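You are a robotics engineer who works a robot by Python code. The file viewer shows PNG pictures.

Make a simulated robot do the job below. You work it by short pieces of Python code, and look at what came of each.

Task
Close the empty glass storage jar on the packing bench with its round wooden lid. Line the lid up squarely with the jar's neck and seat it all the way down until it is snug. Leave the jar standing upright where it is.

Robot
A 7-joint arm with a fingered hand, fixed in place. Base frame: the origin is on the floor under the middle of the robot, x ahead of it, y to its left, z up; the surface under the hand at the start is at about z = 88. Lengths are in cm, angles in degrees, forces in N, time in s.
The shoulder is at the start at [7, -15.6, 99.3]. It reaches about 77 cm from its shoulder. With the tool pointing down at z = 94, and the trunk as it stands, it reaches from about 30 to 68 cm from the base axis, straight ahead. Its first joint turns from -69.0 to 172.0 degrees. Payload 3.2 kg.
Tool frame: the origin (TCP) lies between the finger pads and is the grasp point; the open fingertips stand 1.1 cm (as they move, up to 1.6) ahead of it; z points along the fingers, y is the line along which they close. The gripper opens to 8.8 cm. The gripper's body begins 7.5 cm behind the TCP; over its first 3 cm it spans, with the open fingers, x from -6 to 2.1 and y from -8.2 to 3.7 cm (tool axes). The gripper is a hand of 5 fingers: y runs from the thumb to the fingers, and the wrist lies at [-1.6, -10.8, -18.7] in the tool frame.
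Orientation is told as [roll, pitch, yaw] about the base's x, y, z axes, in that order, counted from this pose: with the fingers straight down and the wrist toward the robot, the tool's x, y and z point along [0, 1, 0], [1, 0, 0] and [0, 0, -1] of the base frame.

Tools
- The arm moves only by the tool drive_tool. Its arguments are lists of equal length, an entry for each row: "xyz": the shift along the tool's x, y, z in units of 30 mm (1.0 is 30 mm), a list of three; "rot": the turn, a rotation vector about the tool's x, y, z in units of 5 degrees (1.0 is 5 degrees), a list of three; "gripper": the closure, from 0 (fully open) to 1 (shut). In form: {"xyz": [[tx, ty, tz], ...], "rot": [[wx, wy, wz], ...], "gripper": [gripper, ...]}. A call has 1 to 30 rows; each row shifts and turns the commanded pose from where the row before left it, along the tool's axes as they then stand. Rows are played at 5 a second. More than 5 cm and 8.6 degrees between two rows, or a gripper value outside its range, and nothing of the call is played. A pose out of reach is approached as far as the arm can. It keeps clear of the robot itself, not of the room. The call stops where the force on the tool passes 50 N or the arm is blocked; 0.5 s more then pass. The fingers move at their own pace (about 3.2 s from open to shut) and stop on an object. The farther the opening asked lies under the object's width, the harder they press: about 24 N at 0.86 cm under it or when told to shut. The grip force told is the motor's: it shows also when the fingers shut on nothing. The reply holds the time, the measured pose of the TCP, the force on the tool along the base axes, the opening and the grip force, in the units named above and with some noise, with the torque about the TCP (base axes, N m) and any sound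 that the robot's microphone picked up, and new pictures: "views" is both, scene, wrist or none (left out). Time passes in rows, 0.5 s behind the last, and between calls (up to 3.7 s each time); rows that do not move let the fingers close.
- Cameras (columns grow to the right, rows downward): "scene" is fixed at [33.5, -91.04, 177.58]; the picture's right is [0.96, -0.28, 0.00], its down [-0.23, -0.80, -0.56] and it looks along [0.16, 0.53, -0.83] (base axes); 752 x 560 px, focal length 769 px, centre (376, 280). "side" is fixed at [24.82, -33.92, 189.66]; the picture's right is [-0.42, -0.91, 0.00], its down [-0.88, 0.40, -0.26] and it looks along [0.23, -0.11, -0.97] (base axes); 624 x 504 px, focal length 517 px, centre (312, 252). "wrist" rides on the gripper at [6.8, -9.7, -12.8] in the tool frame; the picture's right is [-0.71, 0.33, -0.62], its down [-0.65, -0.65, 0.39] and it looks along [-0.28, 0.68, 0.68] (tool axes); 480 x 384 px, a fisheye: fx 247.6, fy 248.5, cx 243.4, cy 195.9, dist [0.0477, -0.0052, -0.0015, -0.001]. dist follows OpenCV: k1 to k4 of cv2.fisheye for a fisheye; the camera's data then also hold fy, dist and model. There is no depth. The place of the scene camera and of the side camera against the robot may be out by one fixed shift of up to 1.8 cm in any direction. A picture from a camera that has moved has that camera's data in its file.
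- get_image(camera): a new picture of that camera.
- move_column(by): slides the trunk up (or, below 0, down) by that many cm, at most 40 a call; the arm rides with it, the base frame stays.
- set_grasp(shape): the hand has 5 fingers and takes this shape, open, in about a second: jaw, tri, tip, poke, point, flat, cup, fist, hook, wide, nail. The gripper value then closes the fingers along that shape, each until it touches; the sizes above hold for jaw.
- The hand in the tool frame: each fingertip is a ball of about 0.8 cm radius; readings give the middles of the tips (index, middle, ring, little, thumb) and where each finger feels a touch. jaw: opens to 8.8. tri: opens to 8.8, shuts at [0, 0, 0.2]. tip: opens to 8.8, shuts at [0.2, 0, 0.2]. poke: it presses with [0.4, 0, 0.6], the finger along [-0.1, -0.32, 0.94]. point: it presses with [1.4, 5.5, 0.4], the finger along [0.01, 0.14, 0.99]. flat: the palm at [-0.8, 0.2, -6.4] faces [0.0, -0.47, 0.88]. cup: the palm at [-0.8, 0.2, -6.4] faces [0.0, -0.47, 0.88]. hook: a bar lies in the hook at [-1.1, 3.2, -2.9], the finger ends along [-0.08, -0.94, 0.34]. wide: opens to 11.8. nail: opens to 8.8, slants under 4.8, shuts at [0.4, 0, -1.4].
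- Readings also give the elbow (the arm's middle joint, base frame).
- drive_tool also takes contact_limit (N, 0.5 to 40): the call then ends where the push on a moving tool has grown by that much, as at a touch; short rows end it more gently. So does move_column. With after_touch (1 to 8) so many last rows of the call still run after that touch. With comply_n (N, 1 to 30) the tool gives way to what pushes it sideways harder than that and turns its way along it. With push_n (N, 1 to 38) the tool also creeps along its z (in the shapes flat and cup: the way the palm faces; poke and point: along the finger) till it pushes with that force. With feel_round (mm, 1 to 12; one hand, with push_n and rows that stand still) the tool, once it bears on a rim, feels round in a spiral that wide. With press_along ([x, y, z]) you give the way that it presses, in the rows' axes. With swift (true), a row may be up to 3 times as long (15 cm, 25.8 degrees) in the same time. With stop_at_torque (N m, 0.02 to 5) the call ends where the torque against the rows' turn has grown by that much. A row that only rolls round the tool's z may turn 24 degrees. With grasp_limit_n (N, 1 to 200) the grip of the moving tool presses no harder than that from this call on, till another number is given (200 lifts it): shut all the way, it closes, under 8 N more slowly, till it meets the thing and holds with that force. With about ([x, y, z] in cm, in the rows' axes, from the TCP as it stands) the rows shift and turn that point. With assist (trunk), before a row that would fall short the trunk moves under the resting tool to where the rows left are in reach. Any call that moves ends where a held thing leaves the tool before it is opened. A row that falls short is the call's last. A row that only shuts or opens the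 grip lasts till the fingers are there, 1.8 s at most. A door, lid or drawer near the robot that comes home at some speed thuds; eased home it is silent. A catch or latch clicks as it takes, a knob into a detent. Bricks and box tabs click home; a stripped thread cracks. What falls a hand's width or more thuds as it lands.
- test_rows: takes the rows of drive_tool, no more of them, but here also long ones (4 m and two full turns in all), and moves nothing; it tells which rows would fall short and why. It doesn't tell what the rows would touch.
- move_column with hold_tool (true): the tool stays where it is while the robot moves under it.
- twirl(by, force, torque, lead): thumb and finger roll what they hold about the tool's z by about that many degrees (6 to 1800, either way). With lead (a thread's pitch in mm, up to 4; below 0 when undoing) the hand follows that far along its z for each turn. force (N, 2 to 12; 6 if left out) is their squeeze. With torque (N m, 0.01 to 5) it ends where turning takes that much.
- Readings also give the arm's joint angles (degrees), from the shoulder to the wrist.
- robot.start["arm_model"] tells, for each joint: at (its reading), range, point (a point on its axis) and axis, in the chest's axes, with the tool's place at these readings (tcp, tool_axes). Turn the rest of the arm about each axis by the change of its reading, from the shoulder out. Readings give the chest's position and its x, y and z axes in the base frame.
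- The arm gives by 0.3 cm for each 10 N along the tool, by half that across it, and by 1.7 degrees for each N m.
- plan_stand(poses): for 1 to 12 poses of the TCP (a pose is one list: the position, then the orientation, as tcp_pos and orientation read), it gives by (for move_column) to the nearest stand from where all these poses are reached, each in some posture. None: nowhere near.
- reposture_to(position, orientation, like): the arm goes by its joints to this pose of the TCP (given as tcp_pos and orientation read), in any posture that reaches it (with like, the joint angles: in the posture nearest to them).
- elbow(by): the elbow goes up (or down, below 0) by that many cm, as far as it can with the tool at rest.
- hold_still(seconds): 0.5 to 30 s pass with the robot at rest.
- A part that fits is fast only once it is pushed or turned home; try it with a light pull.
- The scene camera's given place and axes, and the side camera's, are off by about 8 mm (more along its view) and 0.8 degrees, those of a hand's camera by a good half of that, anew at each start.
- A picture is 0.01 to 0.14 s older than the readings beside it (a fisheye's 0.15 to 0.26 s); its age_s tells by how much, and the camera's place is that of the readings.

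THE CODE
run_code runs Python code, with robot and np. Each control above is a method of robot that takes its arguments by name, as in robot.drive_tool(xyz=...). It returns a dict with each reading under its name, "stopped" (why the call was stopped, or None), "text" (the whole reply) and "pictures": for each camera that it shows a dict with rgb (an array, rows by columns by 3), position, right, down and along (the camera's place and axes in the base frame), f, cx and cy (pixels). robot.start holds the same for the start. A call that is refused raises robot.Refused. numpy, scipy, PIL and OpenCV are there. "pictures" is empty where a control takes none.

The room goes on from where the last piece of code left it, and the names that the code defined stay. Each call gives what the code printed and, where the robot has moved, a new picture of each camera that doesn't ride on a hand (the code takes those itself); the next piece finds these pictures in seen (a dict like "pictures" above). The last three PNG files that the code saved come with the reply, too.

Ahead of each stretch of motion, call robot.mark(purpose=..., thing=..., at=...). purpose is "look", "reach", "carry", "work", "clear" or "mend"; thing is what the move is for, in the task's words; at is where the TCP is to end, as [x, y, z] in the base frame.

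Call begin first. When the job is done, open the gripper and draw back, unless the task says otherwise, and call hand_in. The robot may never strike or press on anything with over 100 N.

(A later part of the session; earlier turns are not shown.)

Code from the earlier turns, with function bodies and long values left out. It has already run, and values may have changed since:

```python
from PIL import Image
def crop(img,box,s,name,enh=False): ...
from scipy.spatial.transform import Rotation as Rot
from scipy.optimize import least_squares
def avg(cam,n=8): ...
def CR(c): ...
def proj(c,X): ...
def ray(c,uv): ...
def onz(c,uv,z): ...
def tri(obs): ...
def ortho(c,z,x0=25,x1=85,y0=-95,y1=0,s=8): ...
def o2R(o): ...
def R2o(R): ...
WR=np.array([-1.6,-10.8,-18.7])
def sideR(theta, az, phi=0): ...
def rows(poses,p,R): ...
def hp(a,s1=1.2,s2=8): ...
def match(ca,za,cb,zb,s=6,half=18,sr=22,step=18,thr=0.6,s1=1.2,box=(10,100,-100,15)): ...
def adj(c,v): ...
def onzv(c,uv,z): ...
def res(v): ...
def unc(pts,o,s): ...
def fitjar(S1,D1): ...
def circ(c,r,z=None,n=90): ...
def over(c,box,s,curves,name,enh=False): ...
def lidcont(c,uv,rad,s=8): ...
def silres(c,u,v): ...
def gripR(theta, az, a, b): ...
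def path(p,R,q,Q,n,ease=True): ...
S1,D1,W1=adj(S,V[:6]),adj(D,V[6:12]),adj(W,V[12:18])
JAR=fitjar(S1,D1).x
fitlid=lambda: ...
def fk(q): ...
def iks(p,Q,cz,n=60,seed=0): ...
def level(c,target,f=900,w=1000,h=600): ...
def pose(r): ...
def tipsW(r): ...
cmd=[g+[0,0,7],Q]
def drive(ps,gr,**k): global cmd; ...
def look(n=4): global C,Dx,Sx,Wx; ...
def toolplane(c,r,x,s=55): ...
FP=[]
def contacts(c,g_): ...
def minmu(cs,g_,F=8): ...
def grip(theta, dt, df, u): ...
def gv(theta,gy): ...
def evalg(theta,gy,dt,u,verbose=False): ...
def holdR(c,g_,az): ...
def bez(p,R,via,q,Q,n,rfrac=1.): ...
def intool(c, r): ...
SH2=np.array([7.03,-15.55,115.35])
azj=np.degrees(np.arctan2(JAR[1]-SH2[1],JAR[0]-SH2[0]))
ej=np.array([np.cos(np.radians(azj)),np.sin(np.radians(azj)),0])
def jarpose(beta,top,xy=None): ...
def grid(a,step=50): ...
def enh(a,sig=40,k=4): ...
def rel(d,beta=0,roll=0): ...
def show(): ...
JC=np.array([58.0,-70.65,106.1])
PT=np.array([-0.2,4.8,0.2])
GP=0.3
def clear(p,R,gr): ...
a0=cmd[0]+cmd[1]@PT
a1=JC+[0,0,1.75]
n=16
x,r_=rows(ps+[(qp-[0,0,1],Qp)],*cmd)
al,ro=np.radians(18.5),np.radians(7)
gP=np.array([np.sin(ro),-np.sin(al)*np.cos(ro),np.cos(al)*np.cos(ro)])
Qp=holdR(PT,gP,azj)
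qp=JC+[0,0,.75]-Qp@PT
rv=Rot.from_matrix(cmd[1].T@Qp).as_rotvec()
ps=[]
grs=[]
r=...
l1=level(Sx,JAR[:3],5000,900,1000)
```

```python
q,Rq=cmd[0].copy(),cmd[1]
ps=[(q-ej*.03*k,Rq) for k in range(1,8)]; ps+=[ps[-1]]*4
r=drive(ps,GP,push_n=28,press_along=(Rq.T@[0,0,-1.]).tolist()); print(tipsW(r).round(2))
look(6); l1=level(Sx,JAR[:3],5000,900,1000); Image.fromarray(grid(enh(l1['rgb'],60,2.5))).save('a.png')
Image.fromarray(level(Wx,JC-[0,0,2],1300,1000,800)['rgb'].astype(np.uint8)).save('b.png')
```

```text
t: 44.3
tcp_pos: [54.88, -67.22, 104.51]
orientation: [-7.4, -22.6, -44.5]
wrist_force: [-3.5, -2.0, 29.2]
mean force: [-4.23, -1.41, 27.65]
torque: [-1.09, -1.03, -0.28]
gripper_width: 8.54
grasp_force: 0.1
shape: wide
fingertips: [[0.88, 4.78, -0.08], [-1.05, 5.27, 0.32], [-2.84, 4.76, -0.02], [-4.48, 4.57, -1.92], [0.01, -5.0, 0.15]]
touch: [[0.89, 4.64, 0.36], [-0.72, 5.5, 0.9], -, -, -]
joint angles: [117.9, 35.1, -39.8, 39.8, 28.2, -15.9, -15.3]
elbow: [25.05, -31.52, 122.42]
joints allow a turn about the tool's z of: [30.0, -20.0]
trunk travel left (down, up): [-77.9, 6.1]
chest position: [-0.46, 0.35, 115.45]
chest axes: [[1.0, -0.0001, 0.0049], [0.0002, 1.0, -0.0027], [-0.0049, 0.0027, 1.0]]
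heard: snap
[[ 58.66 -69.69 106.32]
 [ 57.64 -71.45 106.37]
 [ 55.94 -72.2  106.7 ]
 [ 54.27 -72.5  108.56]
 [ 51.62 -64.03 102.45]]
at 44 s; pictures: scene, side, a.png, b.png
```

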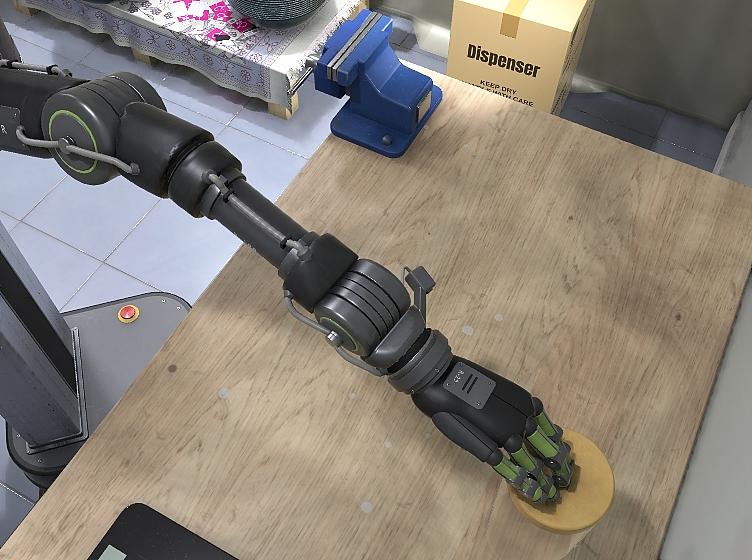

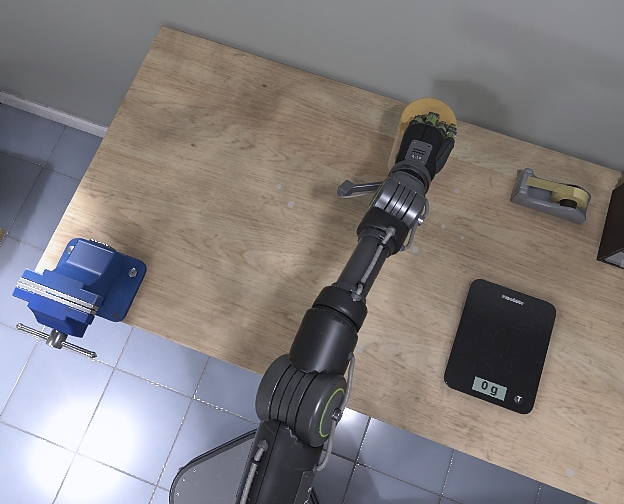

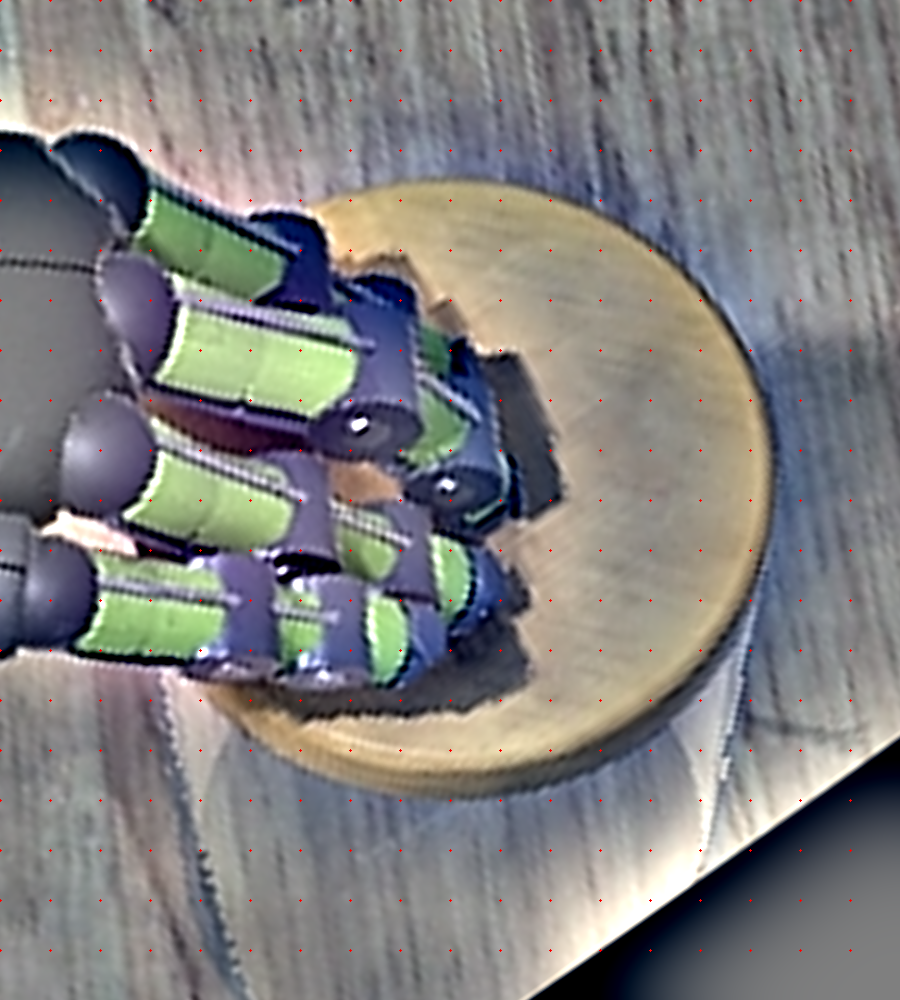

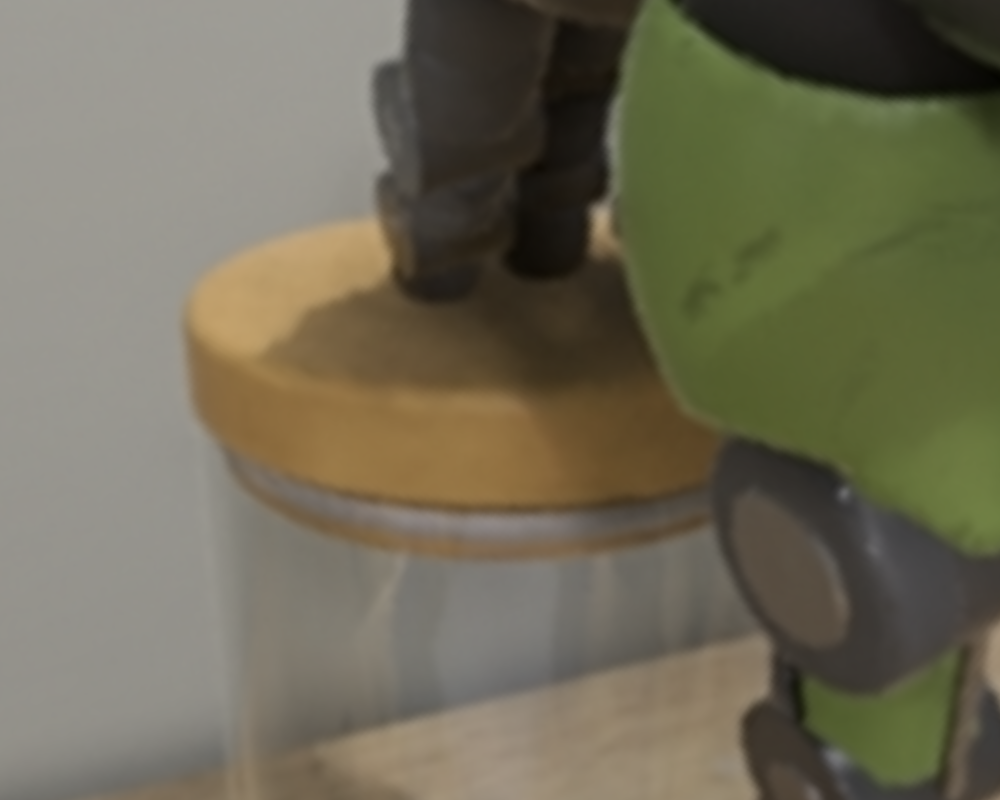

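```python
cmd=[np.array(r['tcp_pos'])-[0,0,1],Qp]; q=cmd[0].copy()
end=q+[0,0,12]-ej*13
ps=[(q+[0,0,z]+ej*e_,Qp) for z,e_ in ((.3,.04),(.7,.1),(1.2,.16),(1.9,.2),(2.8,.1))]; grs=[GP]*5
b0=ps[-1][0]
for t in np.arange(1,9)/8:
    s=1-(1-t)**1.4; ps.append(((1-s)**2*b0+2*s*(1-s)*(b0+[0,0,3.5]-ej)+s*s*end,Qp)); grs.append(GP*max(0,1-1.3*t))
robot.mark(purpose="clear",thing="glass storage jar",at=end.round(1).tolist())
r=drive(ps,grs); look(8)
l0=level(S1,JAR[:3],5000,900,1000);l1=level(Sx,JAR[:3],5000,900,1000)
Image.fromarray(np.hstack([grid(enh(l0['rgb'],k=5)),grid(enh(l1['rgb'],60,3))])).save('a.png')
Image.fromarray(level(Wx,JC-[0,0,7],1500,900,1000)['rgb'].astype(np.uint8)).save('b.png')
l0=level(D1,JAR[:3]-[0,0,7],5000,900,1000);l1=level(Dx,JAR[:3]-[0,0,7],5000,900,1000)
Image.fromarray(np.hstack([grid(enh(l0['rgb'],k=5)),grid(enh(l1['rgb'],60,3))])).save('c.png')
lc3=[lidcont(Sx,(562,480),64),lidcont(Dx,(430,123),38)]
s=least_squares(lambda v:np.concatenate([silres(c,u,np.r_[v,1.4]) for c,u in zip([Sx,Dx],lc3)]),[58,-70.8,106,5.05],loss='soft_l1',f_scale=.05);print(s.x.round(2),s.fun.std(),JAR.round(2))
```

```text
t: 48.1
tcp_pos: [46.24, -57.66, 114.15]
orientation: [-7.4, -18.0, -44.2]
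wrist_force: [0.5, 0.7, -0.3]
torque: [0.02, 0.03, 0.02]
gripper_width: 11.78
grasp_force: 0.1
shape: wide
fingertips: [[0.85, 6.55, -1.1], [-1.01, 6.74, -0.54], [-2.79, 6.44, -1.0], [-4.88, 5.97, -3.09], [-0.05, -6.78, -0.4]]
joint angles: [157.8, 10.3, -50.5, 89.3, 22.8, -14.0, -21.4]
elbow: [17.75, -22.27, 137.17]
joints allow a turn about the tool's z of: [90.0, -80.0]
trunk travel left (down, up): [-77.9, 6.1]
chest position: [0.1, -0.27, 115.32]
chest axes: [[1.0, 0.0, -0.0005], [0.0, 1.0, 0.0019], [0.0005, -0.0019, 1.0]]
[ 58.34 -70.71 105.59   5.09] 0.8736395854217045 [ 58.16 -70.87 104.7    4.86   4.82]
at 48 s; pictures: scene, side, a.png, b.png, c.png
```

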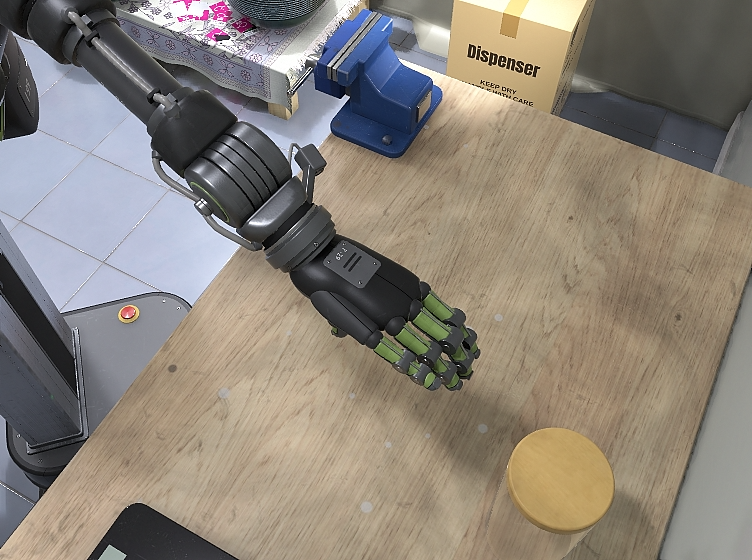

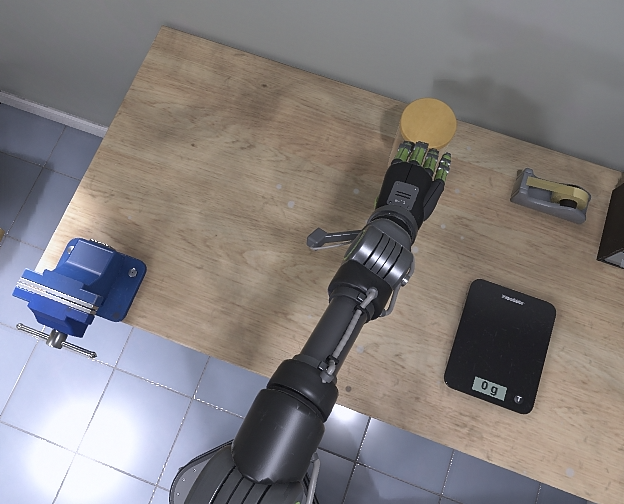

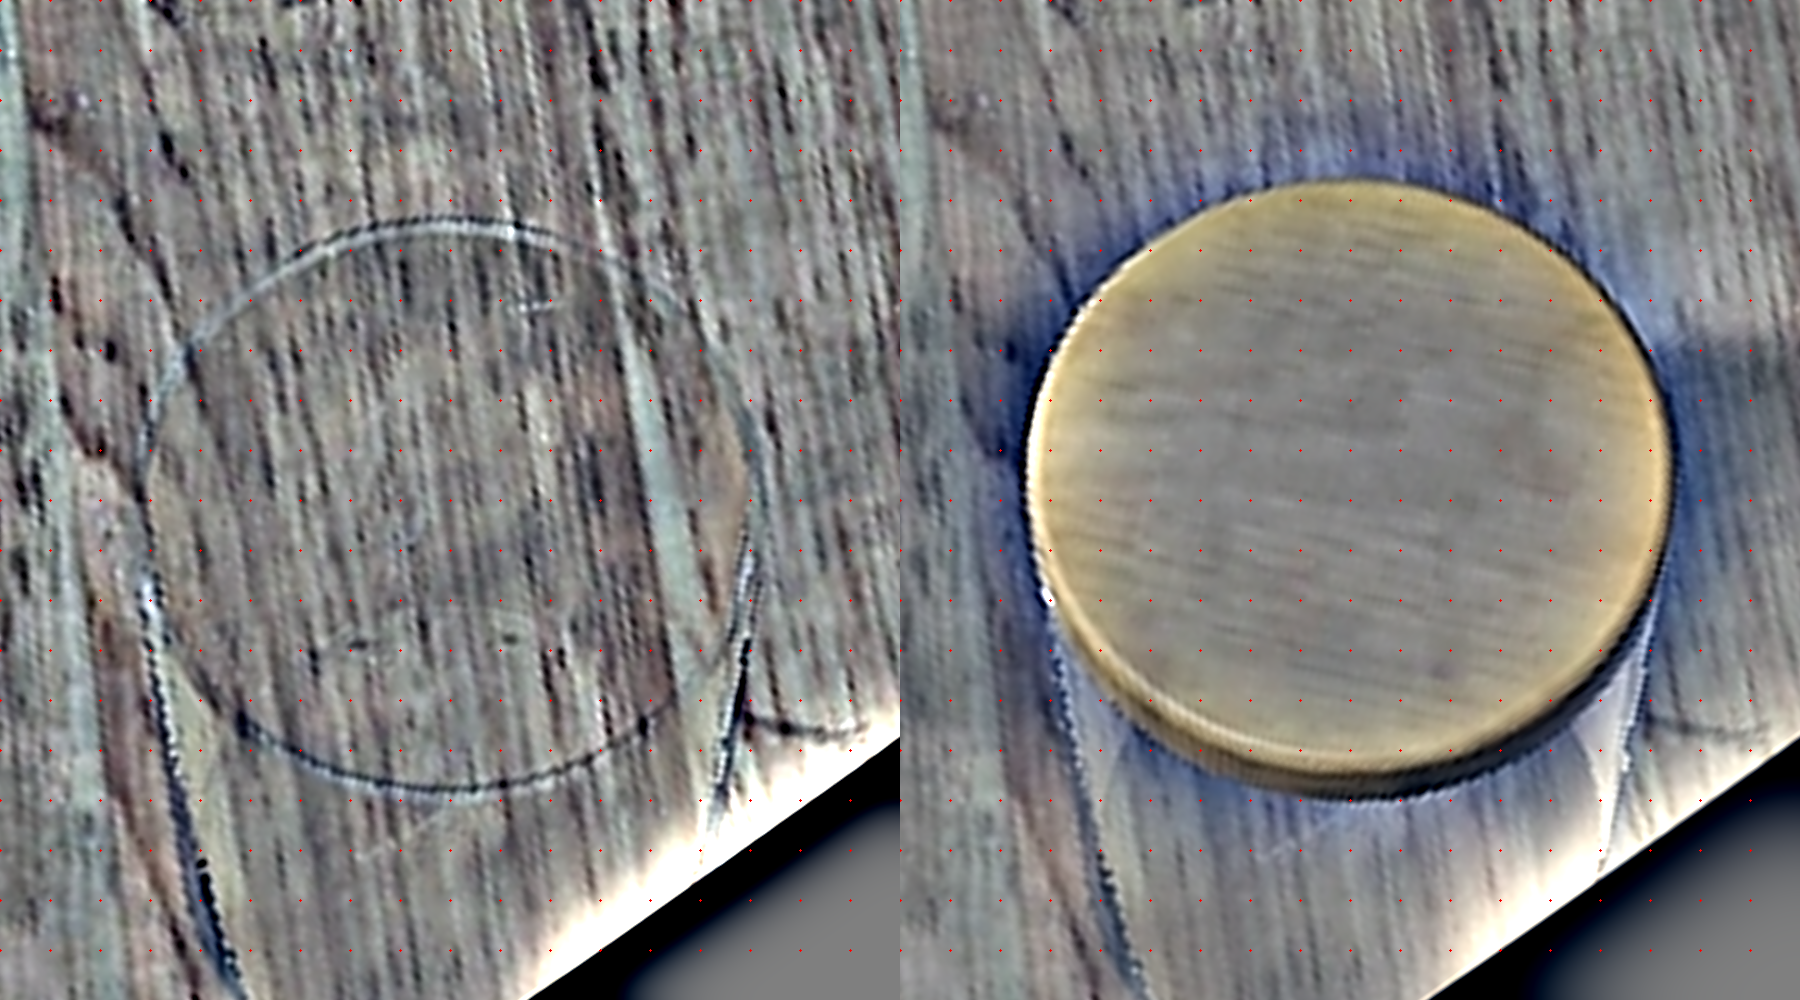

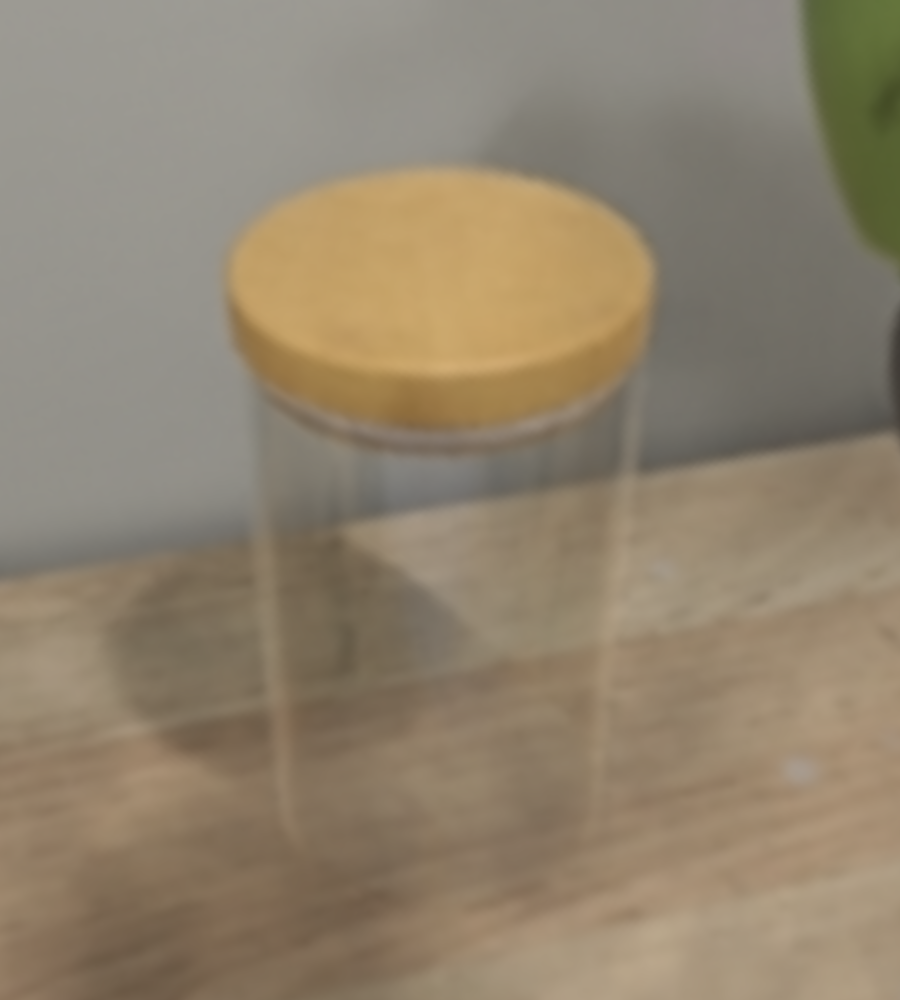

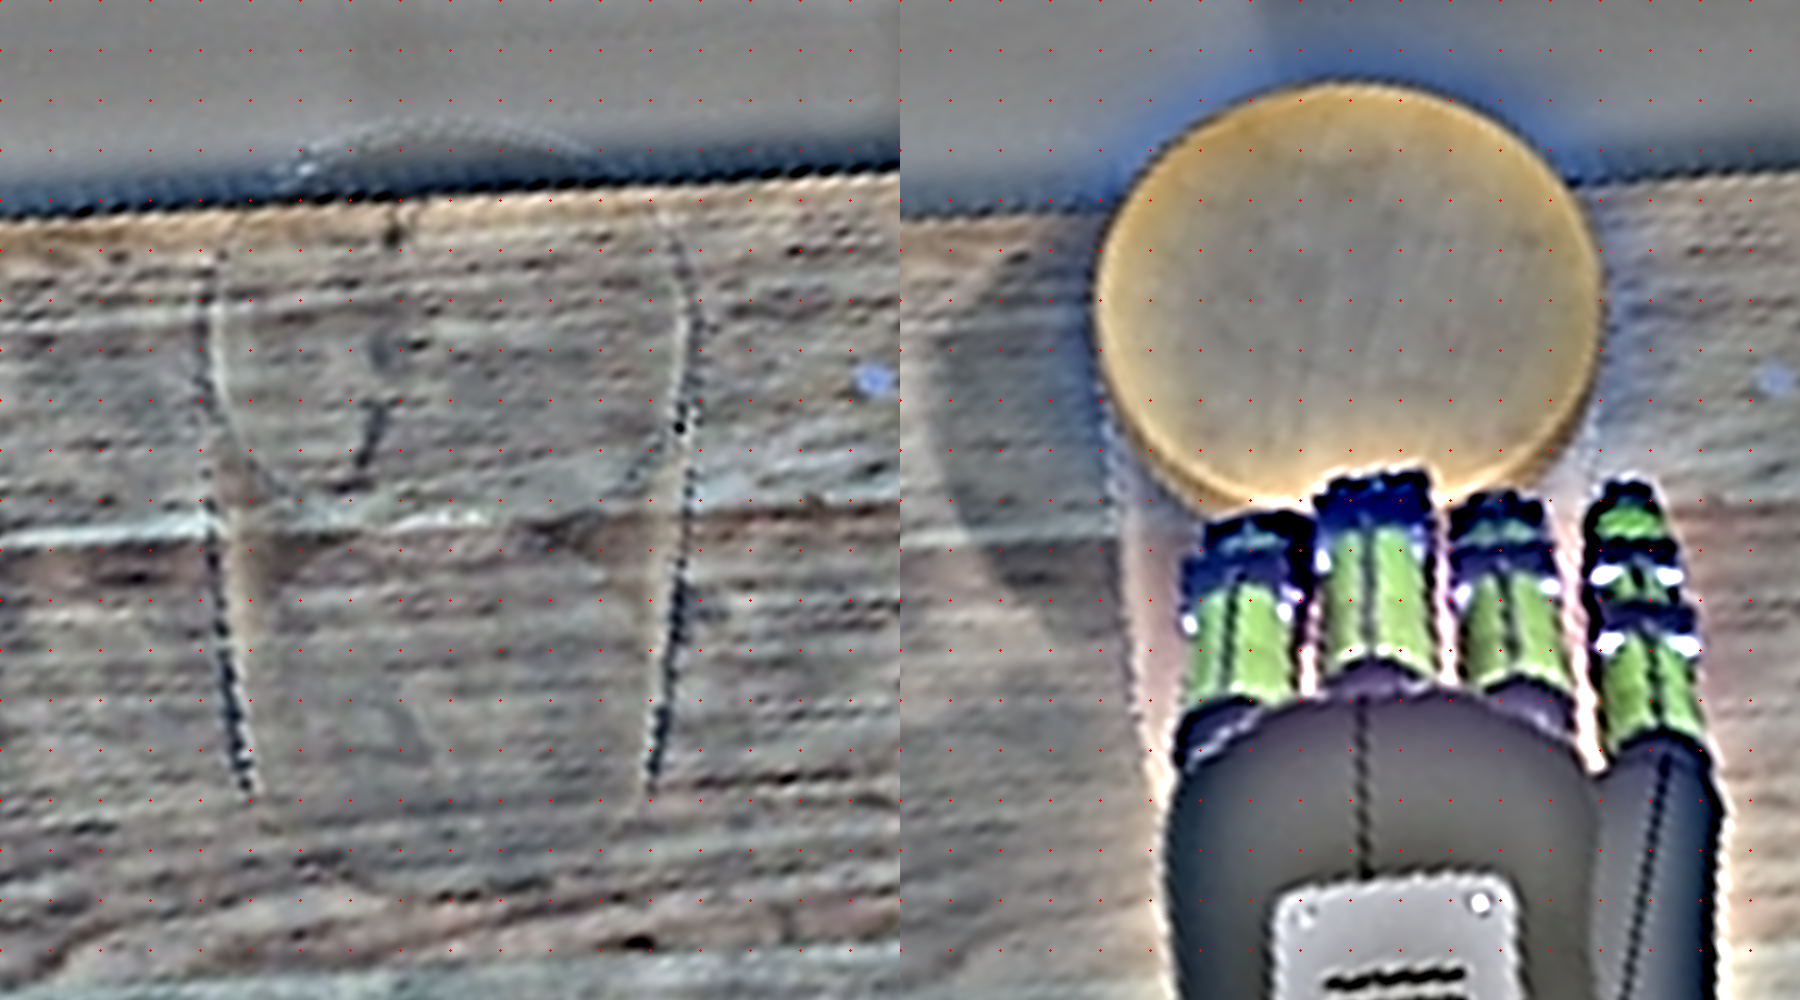

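Request:
hand_in()

```text
Handed in.
```

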